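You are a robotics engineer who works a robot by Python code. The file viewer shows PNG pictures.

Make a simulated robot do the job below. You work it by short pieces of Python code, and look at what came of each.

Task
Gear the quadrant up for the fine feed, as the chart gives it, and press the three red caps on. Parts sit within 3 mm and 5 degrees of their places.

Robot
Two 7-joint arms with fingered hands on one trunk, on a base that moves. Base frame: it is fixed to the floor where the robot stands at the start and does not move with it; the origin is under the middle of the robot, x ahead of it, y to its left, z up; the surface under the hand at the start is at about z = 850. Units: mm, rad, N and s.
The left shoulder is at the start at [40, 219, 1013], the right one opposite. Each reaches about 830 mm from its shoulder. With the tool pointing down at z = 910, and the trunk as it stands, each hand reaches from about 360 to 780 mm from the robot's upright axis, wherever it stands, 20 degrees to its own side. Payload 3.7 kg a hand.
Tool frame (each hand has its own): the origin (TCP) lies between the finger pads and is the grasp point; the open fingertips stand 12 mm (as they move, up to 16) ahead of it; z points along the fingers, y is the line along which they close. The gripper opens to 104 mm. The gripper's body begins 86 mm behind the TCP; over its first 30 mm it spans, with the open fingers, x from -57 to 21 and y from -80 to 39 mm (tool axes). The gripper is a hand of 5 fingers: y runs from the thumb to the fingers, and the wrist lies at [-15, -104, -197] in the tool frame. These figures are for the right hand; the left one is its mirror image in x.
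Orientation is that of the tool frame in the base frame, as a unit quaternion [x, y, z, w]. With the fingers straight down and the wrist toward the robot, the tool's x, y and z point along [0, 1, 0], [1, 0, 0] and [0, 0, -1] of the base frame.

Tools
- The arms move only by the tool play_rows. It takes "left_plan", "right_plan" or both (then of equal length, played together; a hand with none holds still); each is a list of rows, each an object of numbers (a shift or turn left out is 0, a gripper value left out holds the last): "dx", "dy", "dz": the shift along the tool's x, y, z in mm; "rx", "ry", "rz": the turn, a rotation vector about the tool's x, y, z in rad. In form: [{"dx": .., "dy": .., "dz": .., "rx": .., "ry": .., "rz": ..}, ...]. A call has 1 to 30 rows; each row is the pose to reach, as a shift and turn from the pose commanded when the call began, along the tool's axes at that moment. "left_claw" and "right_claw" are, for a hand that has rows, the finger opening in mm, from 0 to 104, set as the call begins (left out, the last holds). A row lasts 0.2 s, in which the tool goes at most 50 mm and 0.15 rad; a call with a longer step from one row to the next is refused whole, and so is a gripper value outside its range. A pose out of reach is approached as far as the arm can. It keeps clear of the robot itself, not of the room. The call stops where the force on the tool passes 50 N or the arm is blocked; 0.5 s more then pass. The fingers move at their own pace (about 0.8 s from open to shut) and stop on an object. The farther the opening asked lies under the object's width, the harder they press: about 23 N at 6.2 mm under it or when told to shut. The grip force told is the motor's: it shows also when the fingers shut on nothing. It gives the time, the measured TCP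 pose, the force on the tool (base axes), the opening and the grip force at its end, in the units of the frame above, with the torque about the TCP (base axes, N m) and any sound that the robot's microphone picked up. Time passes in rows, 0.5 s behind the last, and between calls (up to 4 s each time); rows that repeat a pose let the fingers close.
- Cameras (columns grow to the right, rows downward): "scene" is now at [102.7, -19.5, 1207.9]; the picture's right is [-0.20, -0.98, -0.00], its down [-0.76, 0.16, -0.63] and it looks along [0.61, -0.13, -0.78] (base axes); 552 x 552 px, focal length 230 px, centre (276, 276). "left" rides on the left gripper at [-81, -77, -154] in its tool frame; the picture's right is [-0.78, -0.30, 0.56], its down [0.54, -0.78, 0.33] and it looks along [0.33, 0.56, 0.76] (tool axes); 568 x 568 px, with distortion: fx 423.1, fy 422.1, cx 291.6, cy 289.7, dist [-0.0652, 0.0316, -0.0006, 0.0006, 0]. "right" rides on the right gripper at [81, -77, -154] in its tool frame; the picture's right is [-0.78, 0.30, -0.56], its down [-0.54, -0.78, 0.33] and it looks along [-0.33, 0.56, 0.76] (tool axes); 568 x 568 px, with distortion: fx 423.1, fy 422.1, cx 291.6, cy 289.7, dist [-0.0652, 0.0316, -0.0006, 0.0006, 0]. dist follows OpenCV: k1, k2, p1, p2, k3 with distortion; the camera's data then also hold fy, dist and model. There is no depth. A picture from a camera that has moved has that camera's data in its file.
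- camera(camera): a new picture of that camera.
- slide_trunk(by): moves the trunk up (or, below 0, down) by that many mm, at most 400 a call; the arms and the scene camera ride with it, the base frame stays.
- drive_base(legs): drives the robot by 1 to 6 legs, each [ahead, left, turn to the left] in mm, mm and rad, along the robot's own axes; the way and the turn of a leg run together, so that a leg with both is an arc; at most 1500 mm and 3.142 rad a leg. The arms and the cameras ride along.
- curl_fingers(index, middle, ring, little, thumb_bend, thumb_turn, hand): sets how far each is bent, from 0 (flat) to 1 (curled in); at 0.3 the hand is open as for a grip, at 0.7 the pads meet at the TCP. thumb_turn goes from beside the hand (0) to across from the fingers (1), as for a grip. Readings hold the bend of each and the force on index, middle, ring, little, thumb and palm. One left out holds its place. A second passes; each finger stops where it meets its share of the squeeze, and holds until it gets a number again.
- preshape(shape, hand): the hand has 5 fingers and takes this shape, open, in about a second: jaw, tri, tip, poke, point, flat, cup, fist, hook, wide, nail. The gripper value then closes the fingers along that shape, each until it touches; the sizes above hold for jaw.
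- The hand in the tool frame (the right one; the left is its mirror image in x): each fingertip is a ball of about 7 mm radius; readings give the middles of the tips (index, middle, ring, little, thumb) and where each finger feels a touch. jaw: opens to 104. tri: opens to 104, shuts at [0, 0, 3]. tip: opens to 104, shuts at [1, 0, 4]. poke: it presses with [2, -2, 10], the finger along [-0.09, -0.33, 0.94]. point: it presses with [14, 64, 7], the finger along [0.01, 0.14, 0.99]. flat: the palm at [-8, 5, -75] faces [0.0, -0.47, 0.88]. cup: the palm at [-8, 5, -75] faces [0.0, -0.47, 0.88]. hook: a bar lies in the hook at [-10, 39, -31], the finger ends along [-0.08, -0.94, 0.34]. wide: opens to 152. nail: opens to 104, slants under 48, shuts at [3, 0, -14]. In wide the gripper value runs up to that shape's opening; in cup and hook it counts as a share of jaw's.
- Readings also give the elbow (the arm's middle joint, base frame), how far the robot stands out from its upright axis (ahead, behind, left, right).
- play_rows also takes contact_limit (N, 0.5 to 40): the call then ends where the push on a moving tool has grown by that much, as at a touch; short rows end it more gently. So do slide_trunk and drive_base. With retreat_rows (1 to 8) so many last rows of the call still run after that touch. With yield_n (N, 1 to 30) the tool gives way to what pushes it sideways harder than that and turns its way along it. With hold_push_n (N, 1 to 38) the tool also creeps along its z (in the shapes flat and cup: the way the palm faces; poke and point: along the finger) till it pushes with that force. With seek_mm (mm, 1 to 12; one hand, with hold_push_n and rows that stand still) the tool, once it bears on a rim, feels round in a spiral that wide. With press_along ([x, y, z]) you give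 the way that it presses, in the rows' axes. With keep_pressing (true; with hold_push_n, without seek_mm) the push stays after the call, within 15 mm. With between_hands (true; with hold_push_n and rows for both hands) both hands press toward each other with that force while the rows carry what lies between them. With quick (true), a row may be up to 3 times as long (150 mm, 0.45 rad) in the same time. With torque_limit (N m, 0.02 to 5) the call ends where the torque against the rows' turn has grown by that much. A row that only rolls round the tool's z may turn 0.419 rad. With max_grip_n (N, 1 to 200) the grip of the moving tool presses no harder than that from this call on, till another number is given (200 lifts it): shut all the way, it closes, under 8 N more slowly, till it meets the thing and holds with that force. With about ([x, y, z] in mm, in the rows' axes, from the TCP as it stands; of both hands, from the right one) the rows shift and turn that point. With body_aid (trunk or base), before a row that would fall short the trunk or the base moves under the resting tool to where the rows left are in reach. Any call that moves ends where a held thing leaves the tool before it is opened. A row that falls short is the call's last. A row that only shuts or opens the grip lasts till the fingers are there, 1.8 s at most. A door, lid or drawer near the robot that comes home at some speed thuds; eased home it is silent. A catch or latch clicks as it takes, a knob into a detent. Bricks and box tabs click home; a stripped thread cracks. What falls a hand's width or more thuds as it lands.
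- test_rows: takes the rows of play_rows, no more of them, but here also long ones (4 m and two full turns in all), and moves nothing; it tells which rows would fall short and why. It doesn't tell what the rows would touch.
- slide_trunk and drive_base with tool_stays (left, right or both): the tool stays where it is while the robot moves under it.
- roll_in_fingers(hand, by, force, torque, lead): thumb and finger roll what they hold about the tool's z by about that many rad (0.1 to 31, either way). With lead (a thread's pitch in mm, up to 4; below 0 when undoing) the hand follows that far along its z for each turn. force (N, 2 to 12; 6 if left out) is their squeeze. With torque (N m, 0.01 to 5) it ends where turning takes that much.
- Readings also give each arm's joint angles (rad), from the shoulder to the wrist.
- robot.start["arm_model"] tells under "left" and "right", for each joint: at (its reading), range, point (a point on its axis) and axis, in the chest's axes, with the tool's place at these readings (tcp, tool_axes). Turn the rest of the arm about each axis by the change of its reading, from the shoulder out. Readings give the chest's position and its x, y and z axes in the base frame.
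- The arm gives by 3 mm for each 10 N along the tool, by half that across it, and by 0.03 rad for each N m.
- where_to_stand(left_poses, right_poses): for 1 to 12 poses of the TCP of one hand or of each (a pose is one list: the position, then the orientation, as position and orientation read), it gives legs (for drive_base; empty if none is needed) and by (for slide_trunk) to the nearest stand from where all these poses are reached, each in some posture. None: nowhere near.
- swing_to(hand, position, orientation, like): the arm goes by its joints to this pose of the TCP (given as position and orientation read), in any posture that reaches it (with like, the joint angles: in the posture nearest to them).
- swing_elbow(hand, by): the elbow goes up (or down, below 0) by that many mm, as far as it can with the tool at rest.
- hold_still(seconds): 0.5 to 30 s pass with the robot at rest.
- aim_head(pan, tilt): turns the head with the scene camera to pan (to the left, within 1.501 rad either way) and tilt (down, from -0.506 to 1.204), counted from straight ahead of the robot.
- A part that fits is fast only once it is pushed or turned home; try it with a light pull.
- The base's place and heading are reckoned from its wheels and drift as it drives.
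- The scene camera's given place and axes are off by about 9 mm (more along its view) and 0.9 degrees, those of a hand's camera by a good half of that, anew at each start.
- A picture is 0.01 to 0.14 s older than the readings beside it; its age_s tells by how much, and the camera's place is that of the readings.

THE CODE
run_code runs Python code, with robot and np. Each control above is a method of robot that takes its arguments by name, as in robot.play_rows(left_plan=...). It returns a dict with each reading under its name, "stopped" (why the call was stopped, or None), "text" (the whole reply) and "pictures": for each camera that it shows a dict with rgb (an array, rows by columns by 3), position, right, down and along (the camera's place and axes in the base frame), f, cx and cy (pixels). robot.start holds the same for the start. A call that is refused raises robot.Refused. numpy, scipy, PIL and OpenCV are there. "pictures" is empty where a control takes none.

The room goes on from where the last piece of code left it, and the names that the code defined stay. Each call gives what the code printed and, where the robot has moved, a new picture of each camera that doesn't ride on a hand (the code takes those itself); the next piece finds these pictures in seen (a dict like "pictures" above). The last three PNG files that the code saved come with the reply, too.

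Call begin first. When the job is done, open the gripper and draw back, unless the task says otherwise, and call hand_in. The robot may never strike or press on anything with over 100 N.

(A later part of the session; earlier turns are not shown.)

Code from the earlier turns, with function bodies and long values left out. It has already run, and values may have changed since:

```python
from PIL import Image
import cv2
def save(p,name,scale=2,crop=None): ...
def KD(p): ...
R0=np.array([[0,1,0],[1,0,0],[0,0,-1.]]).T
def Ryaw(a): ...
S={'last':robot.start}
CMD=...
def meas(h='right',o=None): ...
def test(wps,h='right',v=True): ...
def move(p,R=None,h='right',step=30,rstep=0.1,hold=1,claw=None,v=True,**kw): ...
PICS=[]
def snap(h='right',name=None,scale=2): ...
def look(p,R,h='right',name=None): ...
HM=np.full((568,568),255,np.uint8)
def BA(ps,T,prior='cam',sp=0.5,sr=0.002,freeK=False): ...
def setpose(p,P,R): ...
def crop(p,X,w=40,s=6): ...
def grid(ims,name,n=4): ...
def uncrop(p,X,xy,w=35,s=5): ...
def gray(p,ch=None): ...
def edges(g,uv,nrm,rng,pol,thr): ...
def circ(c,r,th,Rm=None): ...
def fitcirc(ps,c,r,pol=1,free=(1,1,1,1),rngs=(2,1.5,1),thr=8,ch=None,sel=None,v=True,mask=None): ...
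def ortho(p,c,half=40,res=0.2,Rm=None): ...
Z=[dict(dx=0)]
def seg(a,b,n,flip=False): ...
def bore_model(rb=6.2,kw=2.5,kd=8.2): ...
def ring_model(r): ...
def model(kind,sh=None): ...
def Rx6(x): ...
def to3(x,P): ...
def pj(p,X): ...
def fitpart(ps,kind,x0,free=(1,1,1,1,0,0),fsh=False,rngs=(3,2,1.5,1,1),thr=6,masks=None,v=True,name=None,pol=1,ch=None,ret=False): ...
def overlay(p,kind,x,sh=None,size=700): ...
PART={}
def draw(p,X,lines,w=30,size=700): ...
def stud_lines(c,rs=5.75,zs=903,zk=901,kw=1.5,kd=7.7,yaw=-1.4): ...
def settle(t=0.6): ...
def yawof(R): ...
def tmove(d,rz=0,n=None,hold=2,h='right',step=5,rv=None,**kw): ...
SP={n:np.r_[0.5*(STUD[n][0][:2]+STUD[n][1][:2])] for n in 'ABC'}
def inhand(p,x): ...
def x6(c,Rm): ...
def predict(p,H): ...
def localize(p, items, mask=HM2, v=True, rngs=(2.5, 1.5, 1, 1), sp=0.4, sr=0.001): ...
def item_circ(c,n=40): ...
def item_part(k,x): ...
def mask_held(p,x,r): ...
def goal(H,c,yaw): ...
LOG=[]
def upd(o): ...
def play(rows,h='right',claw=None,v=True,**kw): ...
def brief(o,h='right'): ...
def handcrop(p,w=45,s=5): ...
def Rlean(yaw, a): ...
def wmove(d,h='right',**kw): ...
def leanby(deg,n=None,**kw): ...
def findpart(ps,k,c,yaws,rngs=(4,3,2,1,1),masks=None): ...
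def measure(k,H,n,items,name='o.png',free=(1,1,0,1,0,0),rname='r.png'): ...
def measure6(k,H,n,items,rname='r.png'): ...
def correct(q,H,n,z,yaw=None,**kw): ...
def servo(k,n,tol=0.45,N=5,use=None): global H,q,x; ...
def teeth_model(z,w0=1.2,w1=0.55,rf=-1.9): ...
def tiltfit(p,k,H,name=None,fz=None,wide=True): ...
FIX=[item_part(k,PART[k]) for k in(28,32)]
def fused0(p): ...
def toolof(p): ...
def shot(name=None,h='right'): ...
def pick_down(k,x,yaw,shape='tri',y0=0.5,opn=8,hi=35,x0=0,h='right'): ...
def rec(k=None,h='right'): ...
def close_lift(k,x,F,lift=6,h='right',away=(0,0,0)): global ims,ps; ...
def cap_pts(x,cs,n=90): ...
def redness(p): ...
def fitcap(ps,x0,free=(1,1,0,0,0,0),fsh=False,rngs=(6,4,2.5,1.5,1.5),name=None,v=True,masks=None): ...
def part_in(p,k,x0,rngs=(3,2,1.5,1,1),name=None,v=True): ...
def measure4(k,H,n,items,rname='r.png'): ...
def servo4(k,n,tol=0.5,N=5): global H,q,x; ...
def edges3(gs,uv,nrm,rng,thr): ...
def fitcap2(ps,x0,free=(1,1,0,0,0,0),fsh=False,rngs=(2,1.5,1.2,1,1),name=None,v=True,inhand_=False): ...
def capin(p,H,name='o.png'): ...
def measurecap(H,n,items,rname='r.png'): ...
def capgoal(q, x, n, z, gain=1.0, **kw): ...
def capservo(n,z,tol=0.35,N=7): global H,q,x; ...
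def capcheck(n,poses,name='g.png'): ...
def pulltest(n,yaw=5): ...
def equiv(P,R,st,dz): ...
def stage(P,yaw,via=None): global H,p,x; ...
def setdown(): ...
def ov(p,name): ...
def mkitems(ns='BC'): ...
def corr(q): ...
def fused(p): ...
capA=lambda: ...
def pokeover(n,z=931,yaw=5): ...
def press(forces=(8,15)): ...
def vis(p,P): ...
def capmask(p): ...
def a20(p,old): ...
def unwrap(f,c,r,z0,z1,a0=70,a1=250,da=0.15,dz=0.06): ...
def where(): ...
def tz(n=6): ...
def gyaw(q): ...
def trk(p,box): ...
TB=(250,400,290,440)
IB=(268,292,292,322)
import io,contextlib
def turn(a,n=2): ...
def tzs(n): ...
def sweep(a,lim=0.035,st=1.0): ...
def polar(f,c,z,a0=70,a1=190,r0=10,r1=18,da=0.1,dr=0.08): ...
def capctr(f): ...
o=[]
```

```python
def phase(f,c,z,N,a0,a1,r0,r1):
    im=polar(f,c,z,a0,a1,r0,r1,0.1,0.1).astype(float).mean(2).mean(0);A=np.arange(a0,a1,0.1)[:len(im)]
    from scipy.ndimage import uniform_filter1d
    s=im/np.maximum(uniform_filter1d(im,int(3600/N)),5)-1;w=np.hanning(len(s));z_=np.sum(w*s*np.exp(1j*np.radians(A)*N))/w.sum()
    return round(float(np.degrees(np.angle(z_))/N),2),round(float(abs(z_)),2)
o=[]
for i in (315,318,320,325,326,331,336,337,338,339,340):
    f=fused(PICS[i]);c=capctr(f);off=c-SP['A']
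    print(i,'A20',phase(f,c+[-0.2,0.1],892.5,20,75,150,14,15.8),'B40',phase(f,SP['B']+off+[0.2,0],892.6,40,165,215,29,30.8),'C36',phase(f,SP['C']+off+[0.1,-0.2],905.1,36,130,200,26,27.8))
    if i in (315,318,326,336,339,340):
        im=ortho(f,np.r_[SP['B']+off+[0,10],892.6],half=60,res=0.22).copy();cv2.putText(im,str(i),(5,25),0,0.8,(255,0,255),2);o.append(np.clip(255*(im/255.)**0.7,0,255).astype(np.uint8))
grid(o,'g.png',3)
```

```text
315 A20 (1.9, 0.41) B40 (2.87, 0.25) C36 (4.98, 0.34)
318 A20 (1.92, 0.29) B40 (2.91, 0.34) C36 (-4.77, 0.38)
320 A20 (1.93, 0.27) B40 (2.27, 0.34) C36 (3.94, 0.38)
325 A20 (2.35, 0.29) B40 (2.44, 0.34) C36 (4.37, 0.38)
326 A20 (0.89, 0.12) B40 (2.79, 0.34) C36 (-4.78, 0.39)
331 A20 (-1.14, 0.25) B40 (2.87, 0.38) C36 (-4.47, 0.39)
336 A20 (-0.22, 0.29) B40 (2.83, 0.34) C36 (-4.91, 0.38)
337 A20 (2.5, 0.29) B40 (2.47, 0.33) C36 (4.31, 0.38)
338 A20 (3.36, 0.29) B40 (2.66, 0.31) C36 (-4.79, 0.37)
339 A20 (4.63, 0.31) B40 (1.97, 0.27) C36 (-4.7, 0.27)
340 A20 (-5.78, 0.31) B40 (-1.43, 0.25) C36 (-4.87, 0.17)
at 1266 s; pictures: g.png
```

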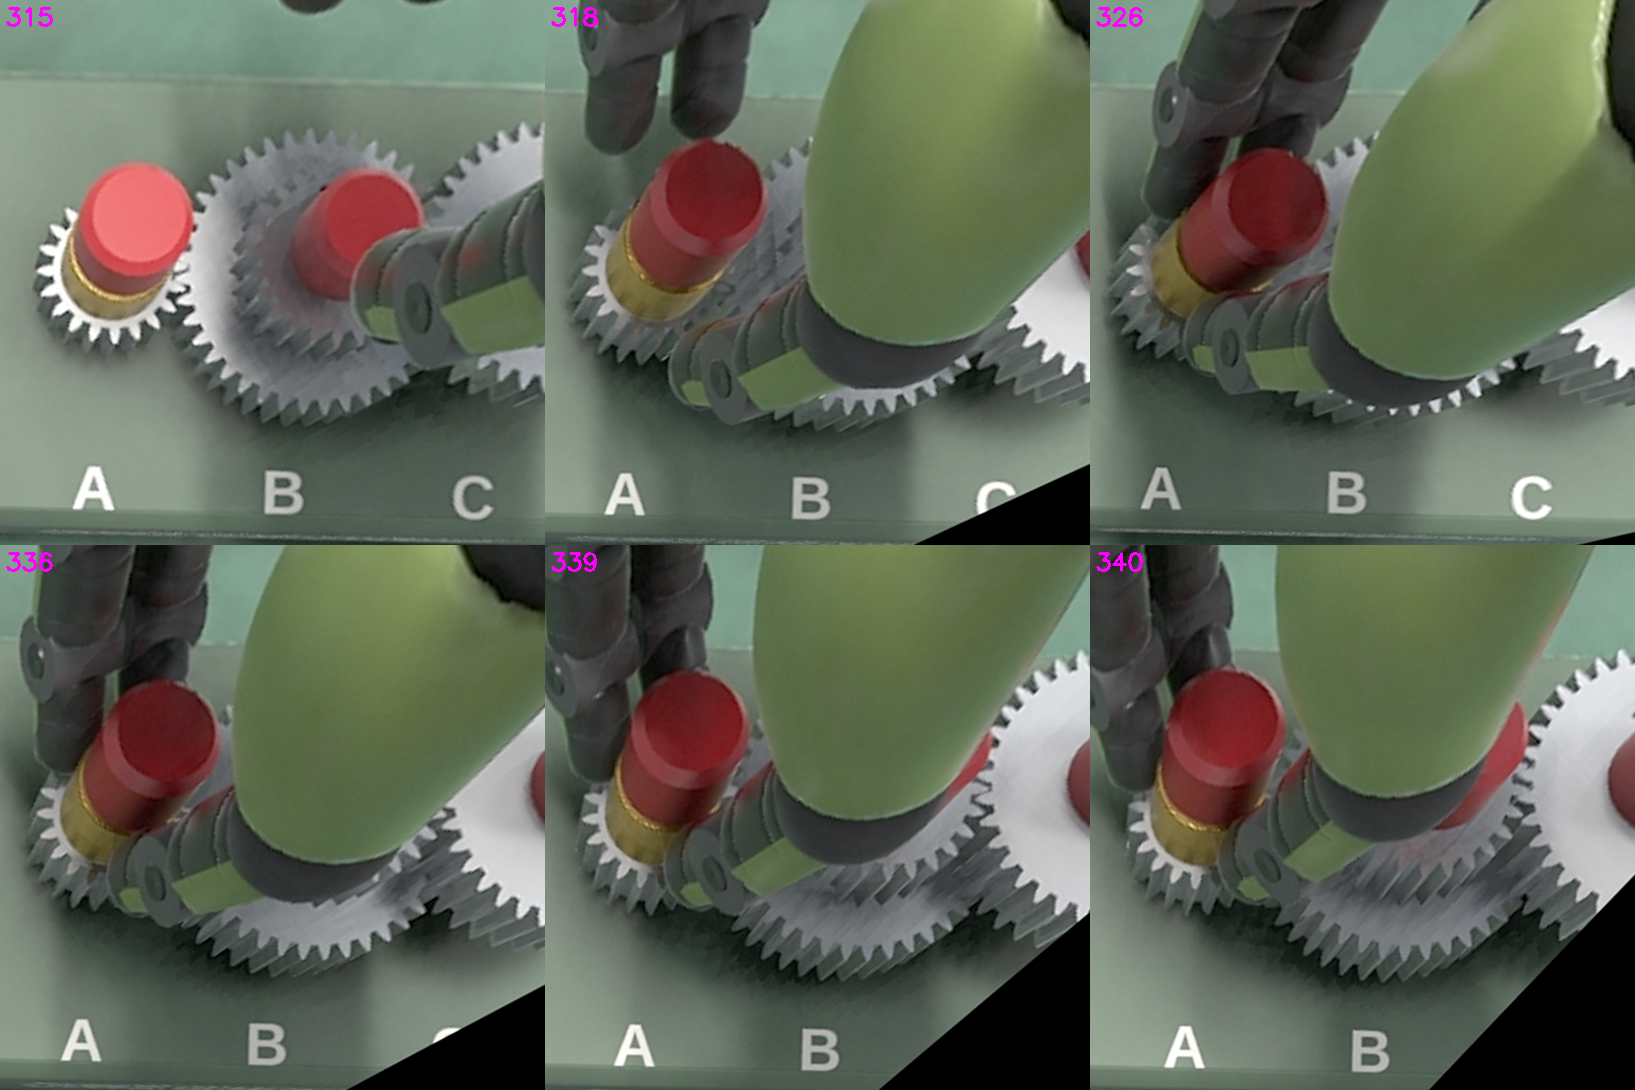

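```python
TR=[];G={'A':13.6,'B':-4.3}
def gears(f):
    c=capctr(f);off=c-SP['A']
    a,aa=phase(f,c+[-0.2,0.1],892.5,20,72,140,14,15.8);b,bb=phase(f,SP['B']+off+[0.2,0],892.6,40,165,215,29,30.8);cc,_=phase(f,SP['C']+off+[0.1,-0.2],905.1,36,130,200,26,27.8)
    a=a+1.4;a+=18*np.round((G['A']-a)/18);b=b-2.87;b+=9*np.round((G['B']-b)/9);G['A']=a;G['B']=b
    return a,aa,b,bb,(cc%10)-5+1.5,c
def step(a):
    n=max(1,int(round(abs(a))))
    o=play([dict(rz=float(-np.radians(a)*(i+1)/n)) for i in range(n)],about=[0.5,0.3,0],torque_limit=0.08,v=False)
    with contextlib.redirect_stdout(io.StringIO()): f=shot('r.png')
    t,R=toolof(f);h=np.degrees(np.arctan2(R[1,1],R[0,1]));a,aa,b,bb,c,cc=gears(f);d=R.T@(np.r_[cc,904.9]-t);o=S['last']
    TR.append((h,a,b,f['id']));print(f"{f['id']} h {h:6.2f} A {a:6.2f} ({aa}) B {b:6.2f} ({bb}) C {c:5.2f} d {d.round(1)} F {o['right_mean force']} ff {o['right_finger forces']}")
    return h,a,b
for i in range(16):
    h,a,b=step(-2)
```

```text
341 h  29.38 A  13.70 (0.32) B  -4.62 (0.25) C  2.38 d [0.5 0.3 0.3] F [0.17, -0.44, 0.03] ff [3.3, 2.7, 0.0, 0.1, 4.5, 0.0]
342 h  27.50 A  13.77 (0.31) B  -4.00 (0.24) C  2.40 d [-0.3  1.1  1.5] F [0.22, -0.2, 0.48] ff [3.0, 2.8, 0.2, 0.0, 4.4, 0.0]
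343 h  25.48 A  13.67 (0.31) B  -4.77 (0.28) C  1.79 d [0.2 0.7 0.4] F [1.39, -0.08, 0.08] ff [3.4, 3.5, 0.0, 0.0, 4.2, 0.1]
344 h  23.71 A  13.60 (0.31) B  -4.36 (0.28) C  1.99 d [0.2 0.8 0.9] F [0.53, -0.13, -0.26] ff [3.1, 2.8, 0.0, 0.0, 4.5, 0.0]
345 h  21.66 A  13.57 (0.31) B  -4.80 (0.3) C  1.38 d [0.4 0.2 0.1] F [1.06, -0.69, -0.08] ff [3.2, 3.2, 0.0, 0.1, 4.5, 0.0]
346 h  19.57 A  13.56 (0.3) B  -4.74 (0.32) C  1.75 d [-0.   0.7  0.2] F [2.06, -1.13, 0.56] ff [3.6, 5.2, 0.0, 0.1, 5.5, 0.0]
347 h  17.54 A  13.25 (0.3) B  -4.23 (0.32) C  2.87 d [-0.2  1.4  1.1] F [1.27, -0.7, 0.46] ff [2.7, 3.5, 0.1, 0.0, 4.3, 0.1]
348 h  15.35 A  13.26 (0.29) B  -4.44 (0.33) C  1.99 d [0.5 0.4 0.4] F [-0.12, -0.41, 0.21] ff [2.7, 2.5, 0.0, 0.0, 4.3, 0.1]
349 h  13.42 A  12.37 (0.28) B  -4.83 (0.34) C  1.36 d [0.6 0.1 0.1] F [0.26, -2.03, -0.42] ff [2.2, 2.9, 0.1, 0.1, 4.7, 0.0]
350 h  11.75 A  11.09 (0.29) B  -4.57 (0.35) C  1.56 d [0.9 0.4 0. ] F [0.75, -0.63, 0.93] ff [3.0, 2.5, 0.0, 0.0, 4.4, 0.1]
351 h   9.61 A   7.00 (0.3) B  -4.76 (0.37) C  1.35 d [1.  0.3 0.1] F [0.76, -1.45, 0.21] ff [3.0, 3.1, 0.0, 0.0, 4.6, 0.1]
352 h   7.55 A   6.11 (0.28) B  -4.72 (0.36) C  1.77 d [0.7 0.6 0.7] F [0.51, -0.57, -0.2] ff [3.0, 2.8, 0.1, 0.0, 4.4, 0.0]
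353 h   5.50 A   6.31 (0.27) B  -4.59 (0.35) C  1.81 d [0.4 1.  0.3] F [1.08, -0.82, 0.62] ff [3.4, 3.3, 0.0, 0.0, 4.5, 0.0]
354 h   3.55 A   5.86 (0.25) B  -4.45 (0.38) C  2.25 d [0.1 1.1 0.9] F [1.26, -1.34, -0.2] ff [3.3, 3.3, 0.0, 0.1, 4.1, 0.1]
355 h   1.62 A   5.97 (0.24) B  -4.31 (0.38) C  2.16 d [0.2 1.1 0.8] F [1.96, -0.96, -0.22] ff [3.5, 3.4, 0.0, 0.1, 4.0, 0.0]
356 h  -0.40 A   5.97 (0.23) B  -4.53 (0.38) C  1.45 d [0.6 0.5 0.5] F [-0.34, -0.38, -0.08] ff [3.0, 2.7, 0.0, 0.0, 4.5, 0.1]
at 1287 s; pictures: scene, r.png
```

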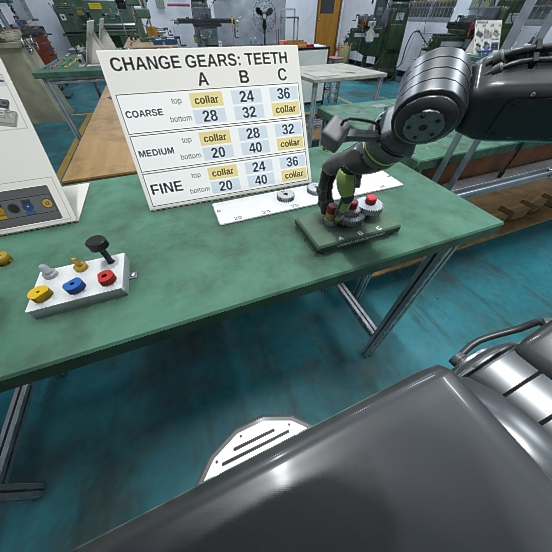

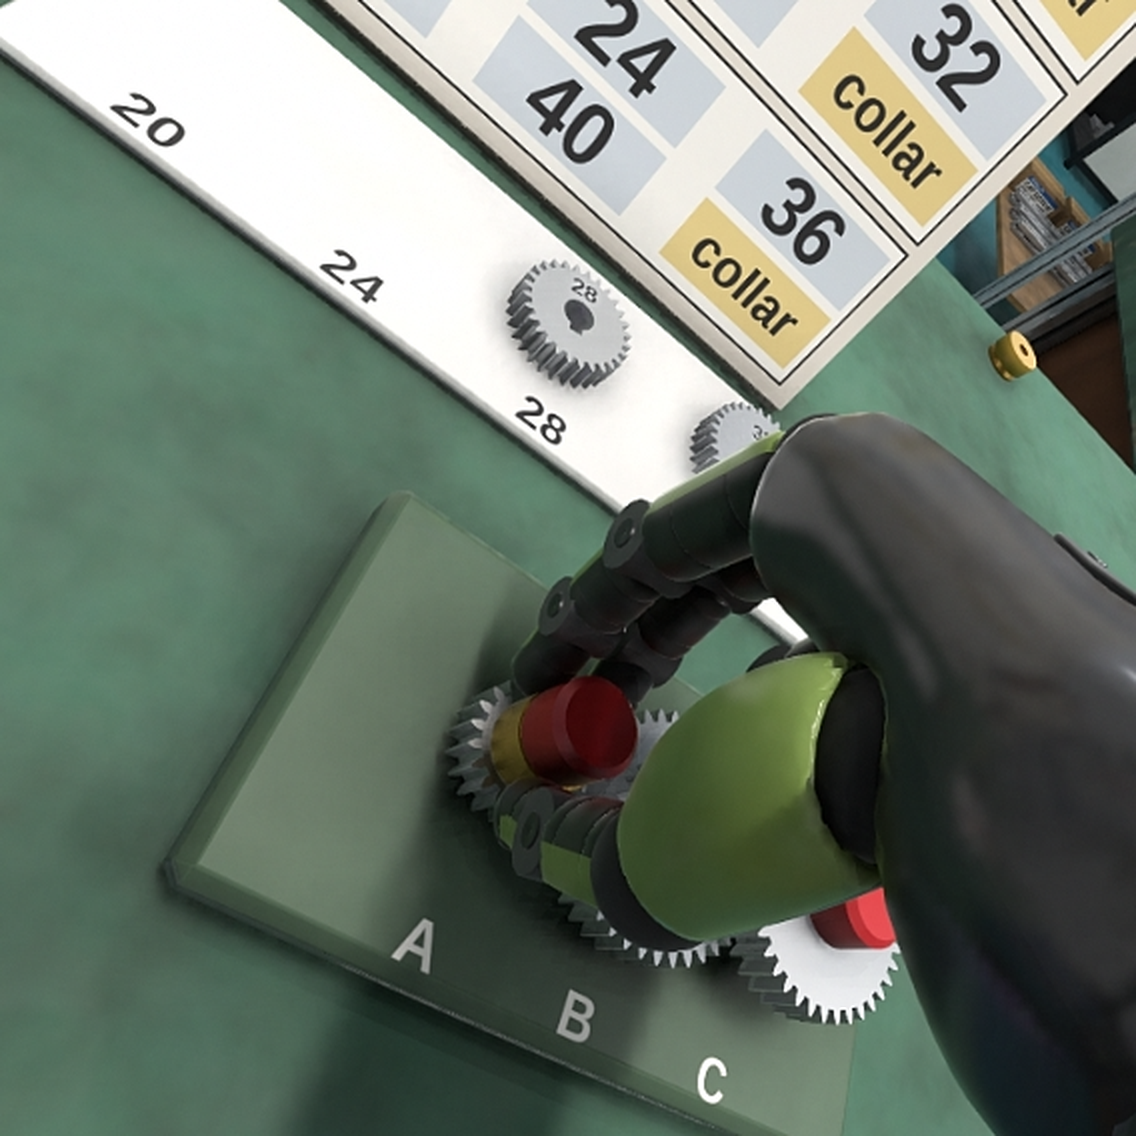

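```python
for i in range(10):
    h,a,b=step(-1.7)
    if a<-2.3 or h<-16 or abs(S['last']['right_mean force'][2])>2.5: break
```

```text
357 h  -2.26 A   5.35 (0.21) B  -4.66 (0.37) C  1.06 d [0.5 0.2 0.6] F [-0.16, -2.0, 0.02] ff [2.6, 3.1, 0.0, 0.0, 4.7, 0.1]
358 h  -4.11 A   3.86 (0.17) B  -3.93 (0.1) C  0.96 d [0.1 0.6 0. ] F [1.0, -2.83, -0.29] ff [3.4, 4.3, 0.0, 0.0, 5.7, 0.0]
359 h  -5.43 A   2.74 (0.15) B  -2.72 (0.05) C  1.55 d [-0.3  0.7 -0.1] F [-0.18, -2.97, 1.04] ff [3.3, 4.2, 0.1, 0.0, 6.4, 0.0]
360 h  -7.29 A   0.44 (0.19) B  -2.69 (0.01) C  1.11 d [0.2 0.5 0. ] F [-0.61, -2.71, 0.21] ff [3.0, 3.8, 0.0, 0.0, 6.5, 0.1]
361 h  -9.04 A  -0.13 (0.19) B  -5.27 (0.01) C  2.02 d [0.2 0.4 0.4] F [-0.68, -2.36, 0.07] ff [3.4, 3.9, 0.1, 0.0, 6.5, 0.0]
362 h -10.77 A  -0.39 (0.19) B  -7.49 (0.0) C  2.43 d [-0.4  0.3  1.1] F [-0.61, -2.0, 0.07] ff [3.5, 3.8, 0.1, 0.0, 6.4, 0.0]
363 h -12.59 A  -0.90 (0.21) B  -9.00 (0.0) C  2.73 d [-0.5  0.6  1.8] F [-0.42, -2.43, 0.14] ff [3.4, 3.9, 0.0, 0.0, 6.1, 0.0]
364 h -14.15 A  -2.85 (0.17) B  -6.32 (0.0) C  1.92 d [0.2 1.  0.8] F [1.84, -1.75, 1.31] ff [4.6, 4.4, 0.0, 0.0, 5.7, 0.0]
at 1298 s; pictures: scene, r.png
```

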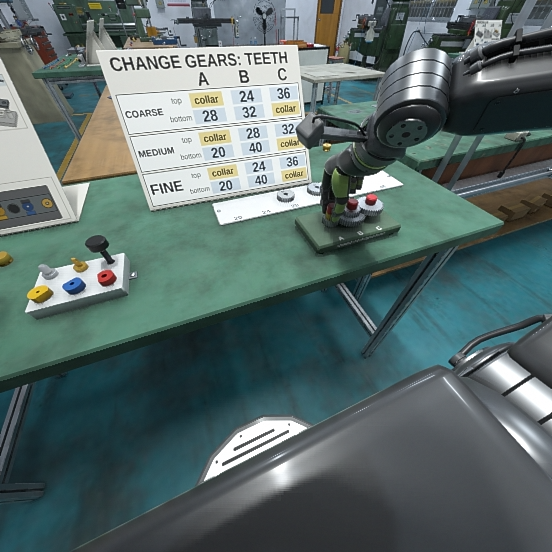

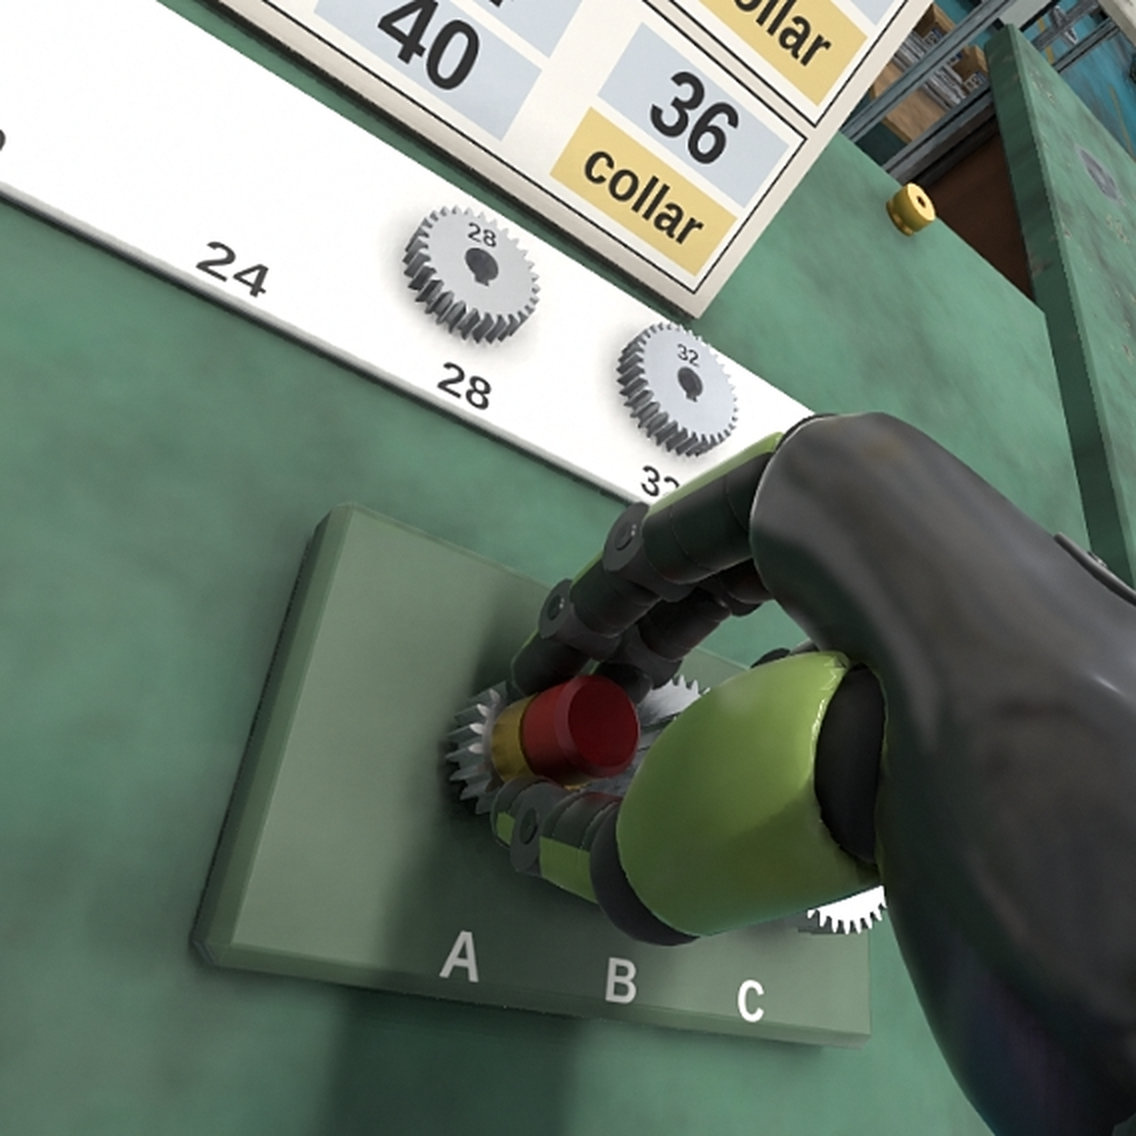

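```python
G['B']=0
for i in range(13):
    G['B']=0;h,a,b=step(2 if i>1 else 4)
    if h>9: break
```

```text
365 h -10.50 A  -2.12 (0.15) B  -3.12 (0.01) C  1.91 d [0.  0.8 0.6] F [0.92, -1.17, 1.24] ff [2.9, 2.8, 0.1, 0.1, 4.3, 0.0]
366 h  -6.25 A  -2.26 (0.19) B  -0.46 (0.01) C  1.33 d [0.3 1.  0.4] F [1.26, -0.88, -0.01] ff [3.2, 3.0, 0.0, 0.0, 4.1, 0.0]
367 h  -4.41 A  -2.23 (0.18) B   0.07 (0.15) C  2.07 d [-0.1  1.1  0.8] F [-0.21, -0.67, 1.05] ff [3.3, 2.7, 0.0, 0.1, 4.8, 0.0]
368 h  -2.41 A  -2.30 (0.23) B  -0.71 (0.23) C  0.49 d [ 0.7  0.3 -0.5] F [0.43, -0.27, 0.61] ff [3.2, 3.4, 0.0, 0.1, 4.1, 0.1]
369 h  -0.34 A  -2.14 (0.22) B  -0.44 (0.35) C  1.12 d [0.5 0.5 0.1] F [2.07, -0.65, 0.29] ff [3.6, 3.6, 0.1, 0.0, 3.7, 0.1]
370 h   1.65 A  -1.49 (0.23) B  -0.12 (0.38) C  1.62 d [0.3 0.8 0.4] F [2.08, -1.15, 0.43] ff [3.7, 3.9, 0.0, 0.0, 5.3, 0.0]
371 h   3.63 A  -1.69 (0.28) B  -0.62 (0.39) C  0.59 d [ 0.7  0.2 -0.4] F [0.77, -0.6, 1.09] ff [2.6, 3.5, 0.0, 0.0, 4.5, 0.0]
372 h   5.65 A  -0.60 (0.28) B  -0.48 (0.37) C  1.07 d [0.7 0.4 0.1] F [0.34, -0.77, -0.28] ff [2.9, 3.0, 0.1, 0.1, 4.6, 0.1]
373 h   7.75 A   1.73 (0.29) B  -0.15 (0.37) C  1.75 d [0.1 0.6 0.7] F [1.57, -1.04, 0.06] ff [3.0, 3.8, 0.0, 0.0, 4.3, 0.0]
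374 h   9.89 A   4.04 (0.28) B  -0.32 (0.36) C  1.56 d [-0.   0.1  0.5] F [0.87, -1.87, 0.14] ff [3.1, 4.0, 0.1, 0.1, 5.5, 0.1]
at 1312 s; pictures: scene, r.png
```

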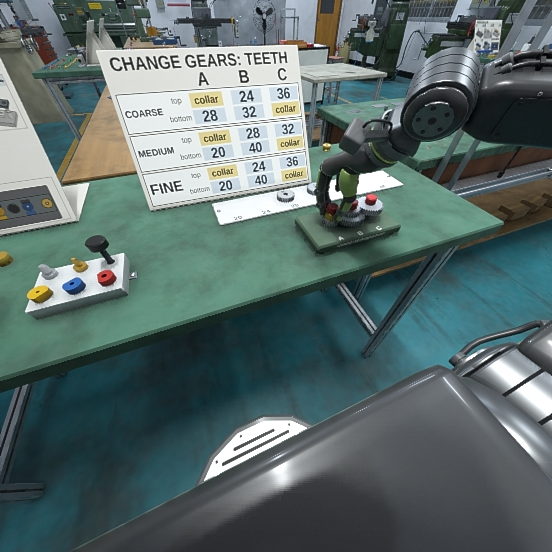

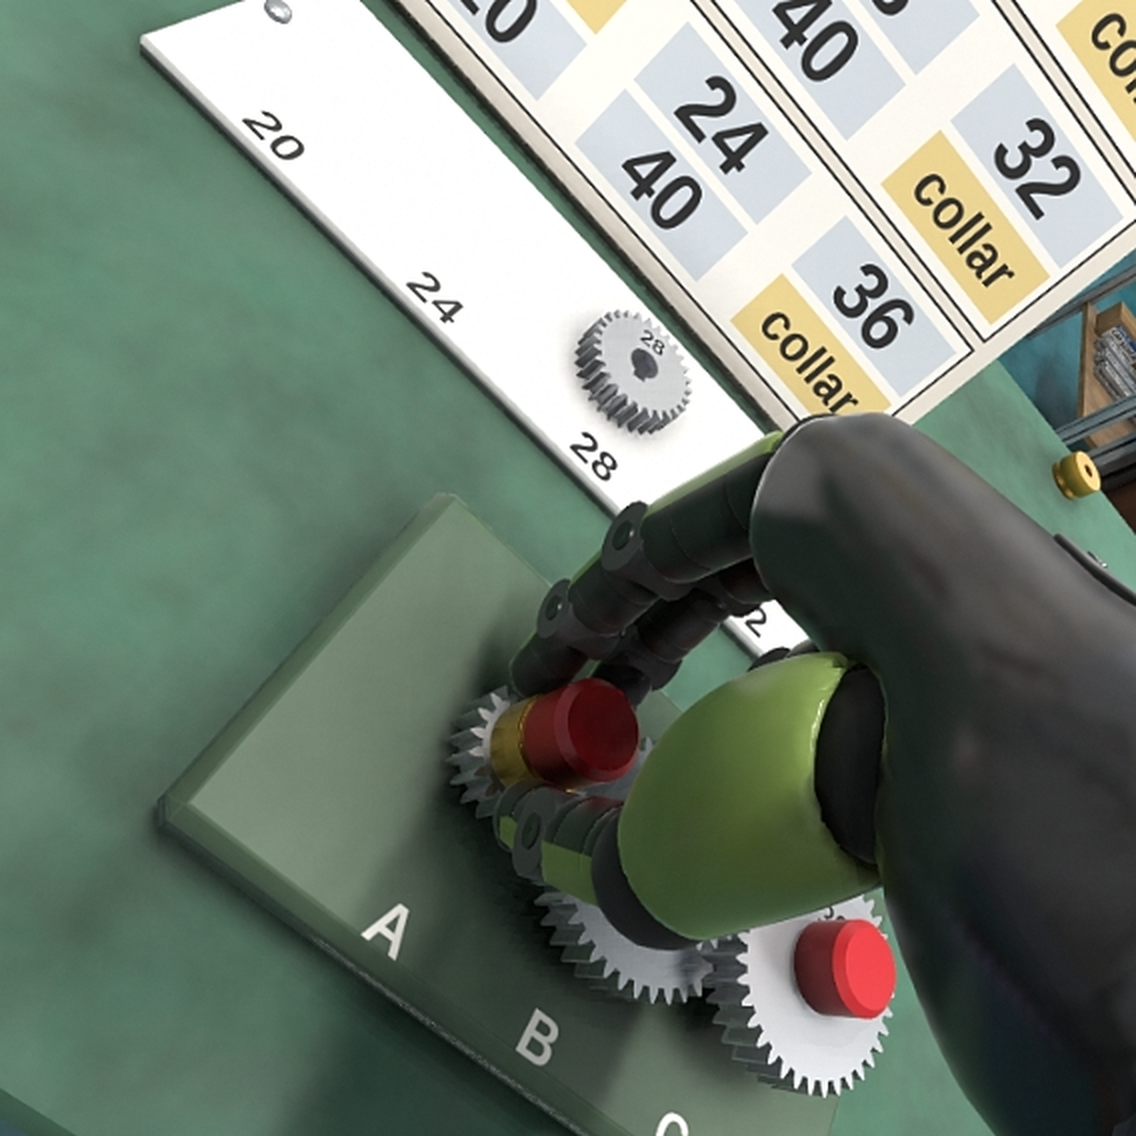

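```python
for i in range(3):
    G['B']=0;h,a,b=step(2)
for da in (-4,-4,-4,-2,-2,-1.5,-1.5,-1.5,-1.5,-1.5,-1.5):
    G['B']=0;h,a,b=step(da)
    if a<1.8: break
```

```text
375 h  11.72 A   4.27 (0.3) B  -0.51 (0.36) C  1.26 d [ 0.3 -0.   0.6] F [0.21, -0.08, -0.42] ff [2.9, 3.3, 0.1, 0.0, 4.6, 0.0]
376 h  13.86 A   4.33 (0.29) B  -0.49 (0.34) C  1.24 d [ 0.4 -0.2  0. ] F [0.43, -0.27, 1.07] ff [3.0, 3.3, 0.0, 0.1, 4.9, 0.1]
377 h  15.61 A   4.88 (0.29) B  -0.53 (0.34) C  1.32 d [ 0.   0.6 -0.4] F [1.7, -0.51, 1.02] ff [3.8, 4.5, 0.0, 0.0, 5.6, 0.0]
378 h  12.01 A   4.59 (0.29) B  -0.82 (0.35) C  1.08 d [-0.2  0.8  0.5] F [1.66, 0.13, -0.15] ff [3.0, 4.3, 0.0, 0.0, 4.4, 0.0]
379 h   7.81 A   4.68 (0.28) B  -0.40 (0.37) C  1.79 d [-0.   0.9  0.6] F [0.24, 0.14, 0.38] ff [3.0, 3.1, 0.0, 0.0, 4.6, 0.1]
380 h   3.86 A   4.42 (0.26) B  -0.49 (0.39) C  1.52 d [0.3 0.6 0.7] F [0.01, -0.08, -0.23] ff [2.9, 2.9, 0.0, 0.0, 4.4, 0.0]
381 h   1.97 A   4.35 (0.25) B  -0.70 (0.41) C  1.23 d [0.3 0.7 0.4] F [-0.03, -0.1, 0.25] ff [3.0, 2.9, 0.0, 0.0, 4.5, 0.0]
382 h  -0.10 A   4.37 (0.23) B  -0.76 (0.38) C  0.97 d [ 0.6  0.4 -0.2] F [0.16, -0.34, 0.99] ff [3.0, 3.1, 0.0, 0.0, 4.8, 0.0]
383 h  -1.44 A   4.55 (0.23) B  -0.27 (0.37) C  1.76 d [0.4 0.8 0.5] F [0.05, -0.17, 0.03] ff [3.0, 3.1, 0.0, 0.1, 4.3, 0.0]
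384 h  -3.25 A   1.80 (0.22) B  -0.29 (0.03) C  0.98 d [ 0.5  0.6 -0.5] F [0.87, -2.24, 0.24] ff [2.6, 4.1, 0.0, 0.0, 4.2, 0.0]
at 1327 s; pictures: scene, r.png
```

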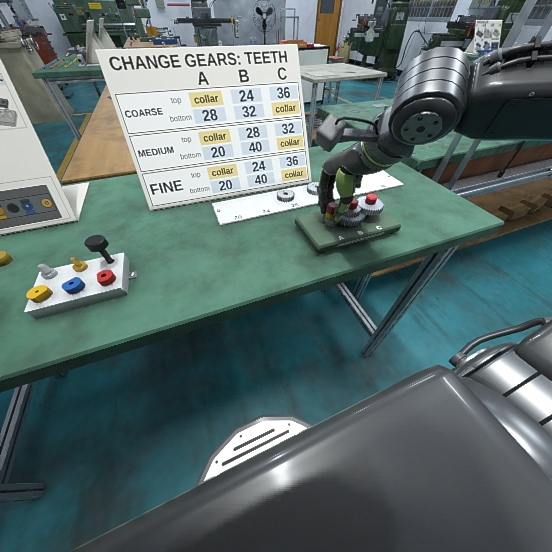

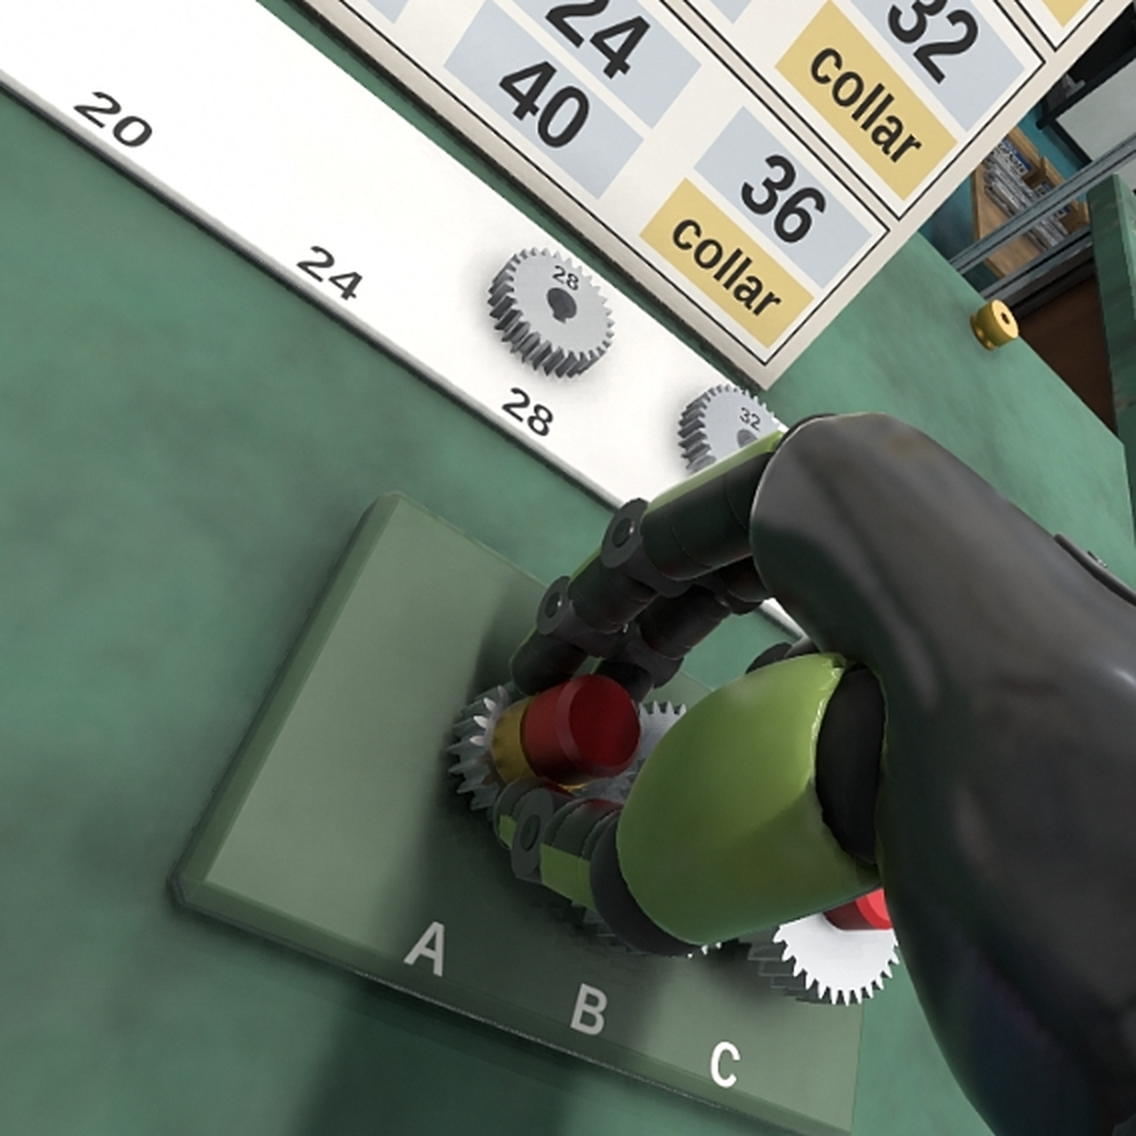

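```python
G['B']=0;h,a,b=step(-1.1)
h0=h
for da in (3,3): G['B']=0;h,a,b=step(da)
G['B']=0;h,a,b=step(h0+8.5-h)
play(Z*5,claw=37,v=False)
o=wmove((0,0,50),step=6,contact_limit=4)
LP=[((310,-390,965),5),((320,-340,965),20),((290,-340,965),-15),((300,-370,965),5),((330,-300,965),25),((330,-420,970),20)]
pp=[localize(fused(look(np.array(a,float),Ryaw(b))),FIX+[item_part(36,PART['C36'])],HM,v=False) for a,b in LP]
ms=[capmask(p) for p in pp]
for nm,k,n in (('A20',20,'A'),('B40',40,'B'),('B24',24,'B'),('C36',36,'C')):
    best=max((fitpart(pp,k,np.r_[PART[nm][:3],y0,0,0],free=(1,1,1,1,0,0),masks=ms,rngs=(2,1.5,1,1),v=False,ret=True) for y0 in (-4,-1.4,1.5)),key=lambda r:r[1])
    xx=fitpart(pp,k,best[0],free=(1,1,1,1,1,1),masks=ms,rngs=(1,1),v=False)
    print(nm,'off',(xx[:2]-SP[n]).round(2),'z',xx[2].round(2),'turn',(xx[3]+1.4).round(2),'tilt',xx[4:].round(2))
for n in 'ABC':
    s=[p for p in pp if vis(p,np.r_[SP[n],915])]
    if s:
        xx=fitcap2(s,np.r_[SP[n],919.8,0,0,0],free=(1,1,1,0,1,1),v=False);print('cap',n,len(s),'off',xx[:2]-SP[n],'ztop',xx[2].round(2),'tilt',xx[4:])
save(pp[3],'r.png',2)
```

```text
385 h  -4.25 A   0.54 (0.24) B  -0.55 (0.17) C  0.93 d [0.8 0.3 0.1] F [1.09, -1.07, 0.08] ff [2.8, 3.0, 0.0, 0.0, 4.0, 0.1]
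386 h  -1.45 A   0.71 (0.26) B  -0.63 (0.35) C  0.68 d [ 0.9  0.  -0.7] F [0.35, -0.91, 1.09] ff [2.8, 3.3, 0.0, 0.0, 4.9, 0.0]
387 h   1.84 A   1.06 (0.27) B  -0.48 (0.38) C  1.38 d [0.7 0.5 0.2] F [0.74, -0.78, 0.11] ff [3.5, 3.7, 0.1, 0.0, 4.6, 0.0]
388 h   3.99 A   1.07 (0.27) B  -0.35 (0.38) C  1.64 d [0.3 0.7 0.5] F [1.53, -0.59, 0.43] ff [3.1, 3.2, 0.0, 0.1, 4.4, 0.1]
t=1336.9 p=[302.4, -279.3, 954.5] F=[-0.08, -0.22, -0.21] T=[-0.03, 0.01, -0.03] gap=36.5 grip=0.0 ff=[0.1, 0.1, 0.0, 0.0, 0.0, 0.0]
pic 389 right [ 226.8 -316.  1120.6]
pic 390 right [ 218.  -289.5 1117.4]
pic 391 right [ 236.  -241.3 1118.5]
pic 392 right [ 215.4 -294.6 1119.4]
pic 393 right [ 226.6 -256.3 1120. ]
pic 394 right [ 229.9 -374.9 1124.8]
A20 off [-0.17  0.16] z 892.1 turn 0.99 tilt [ 0.14 -1.25]
B40 off [ 0.21 -0.04] z 892.42 turn -0.3 tilt [-0.13 -0.34]
B24 off [-0.07  0.03] z 904.48 turn -0.35 tilt [ 0.01 -0.51]
C36 off [ 0.1  -0.21] z 905.1 turn 1.57 tilt [ 0.03 -0.06]
cap A 4 off [0.05 0.02] ztop 920.16 tilt [-0.29 -0.52]
cap B 5 off [ 0.05 -0.06] ztop 920.45 tilt [-0.31 -0.16]
cap C 4 off [ 0.05 -0.09] ztop 920.56 tilt [-0.13 -0.28]
at 1350 s; pictures: scene, r.png
```

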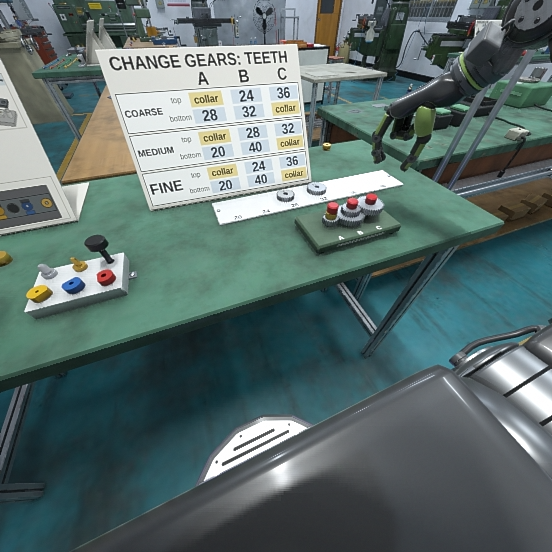

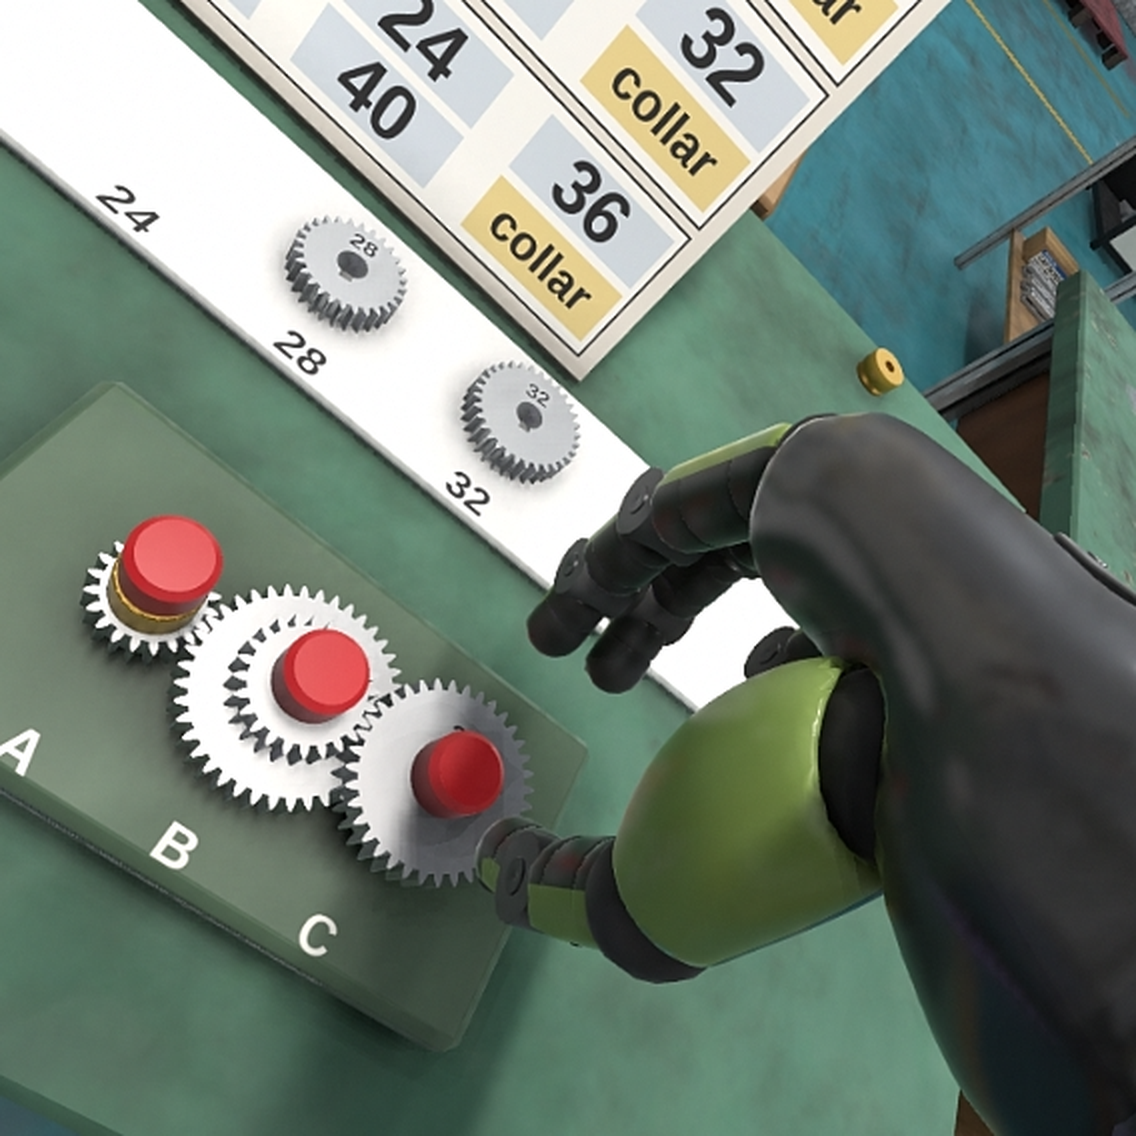

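```python
print([(o.get('clock'),o.get('heard')) for o in LOG if o.get('heard')])
move([290,-400,1040],R0,v=False)
upd(robot.preshape(shape='jaw',hand='right'));upd(robot.preshape(shape='jaw',hand='left'))
o=upd(robot.play_rows(left_plan=Z*5,right_plan=Z*5,left_claw=104.0,right_claw=104.0));brief(o);brief(o,'left')
o=upd(robot.slide_trunk(by=58));print(o['right_position'],o['left_position'])
upd(robot.aim_head(pan=-0.2,tilt=0.85));settle(2)
p=snap('scene','s1.png',2)
Image.fromarray(cv2.resize(robot.start['pictures']['scene']['rgb'],None,fx=2,fy=2,interpolation=cv2.INTER_CUBIC)).save('s0.png')
p=snap('right','r.png',2)
```

```text
[(818.6, 'snap'), (1013.9, 'snap'), (1090.1, 'snap')]
t=1354.8 p=[288.2, -399.0, 1038.1] F=[0.26, -0.11, 0.07] T=[-0.02, -0.01, 0.03] gap=97.5 grip=0.1 ff=[0.0, 0.1, 0.0, 0.1, 0.0, 0.0]
t=1354.8 p=[277.4, 280.0, 1027.2] F=[-0.13, 0.08, -0.08] T=[-0.05, 0.02, 0.0] gap=103.6 grip=0.1 ff=[0.0, 0.1, 0.1, 0.1, 0.1, 0.0]
[288.2, -398.7, 1095.5] [279.7, 279.8, 1084.1]
pic 395 scene [  -0.4  -15.7 1213.6]
pic 396 right [ 212.3 -315.5 1251. ]
at 1361 s; pictures: scene, s1.png, s0.png, r.png
```

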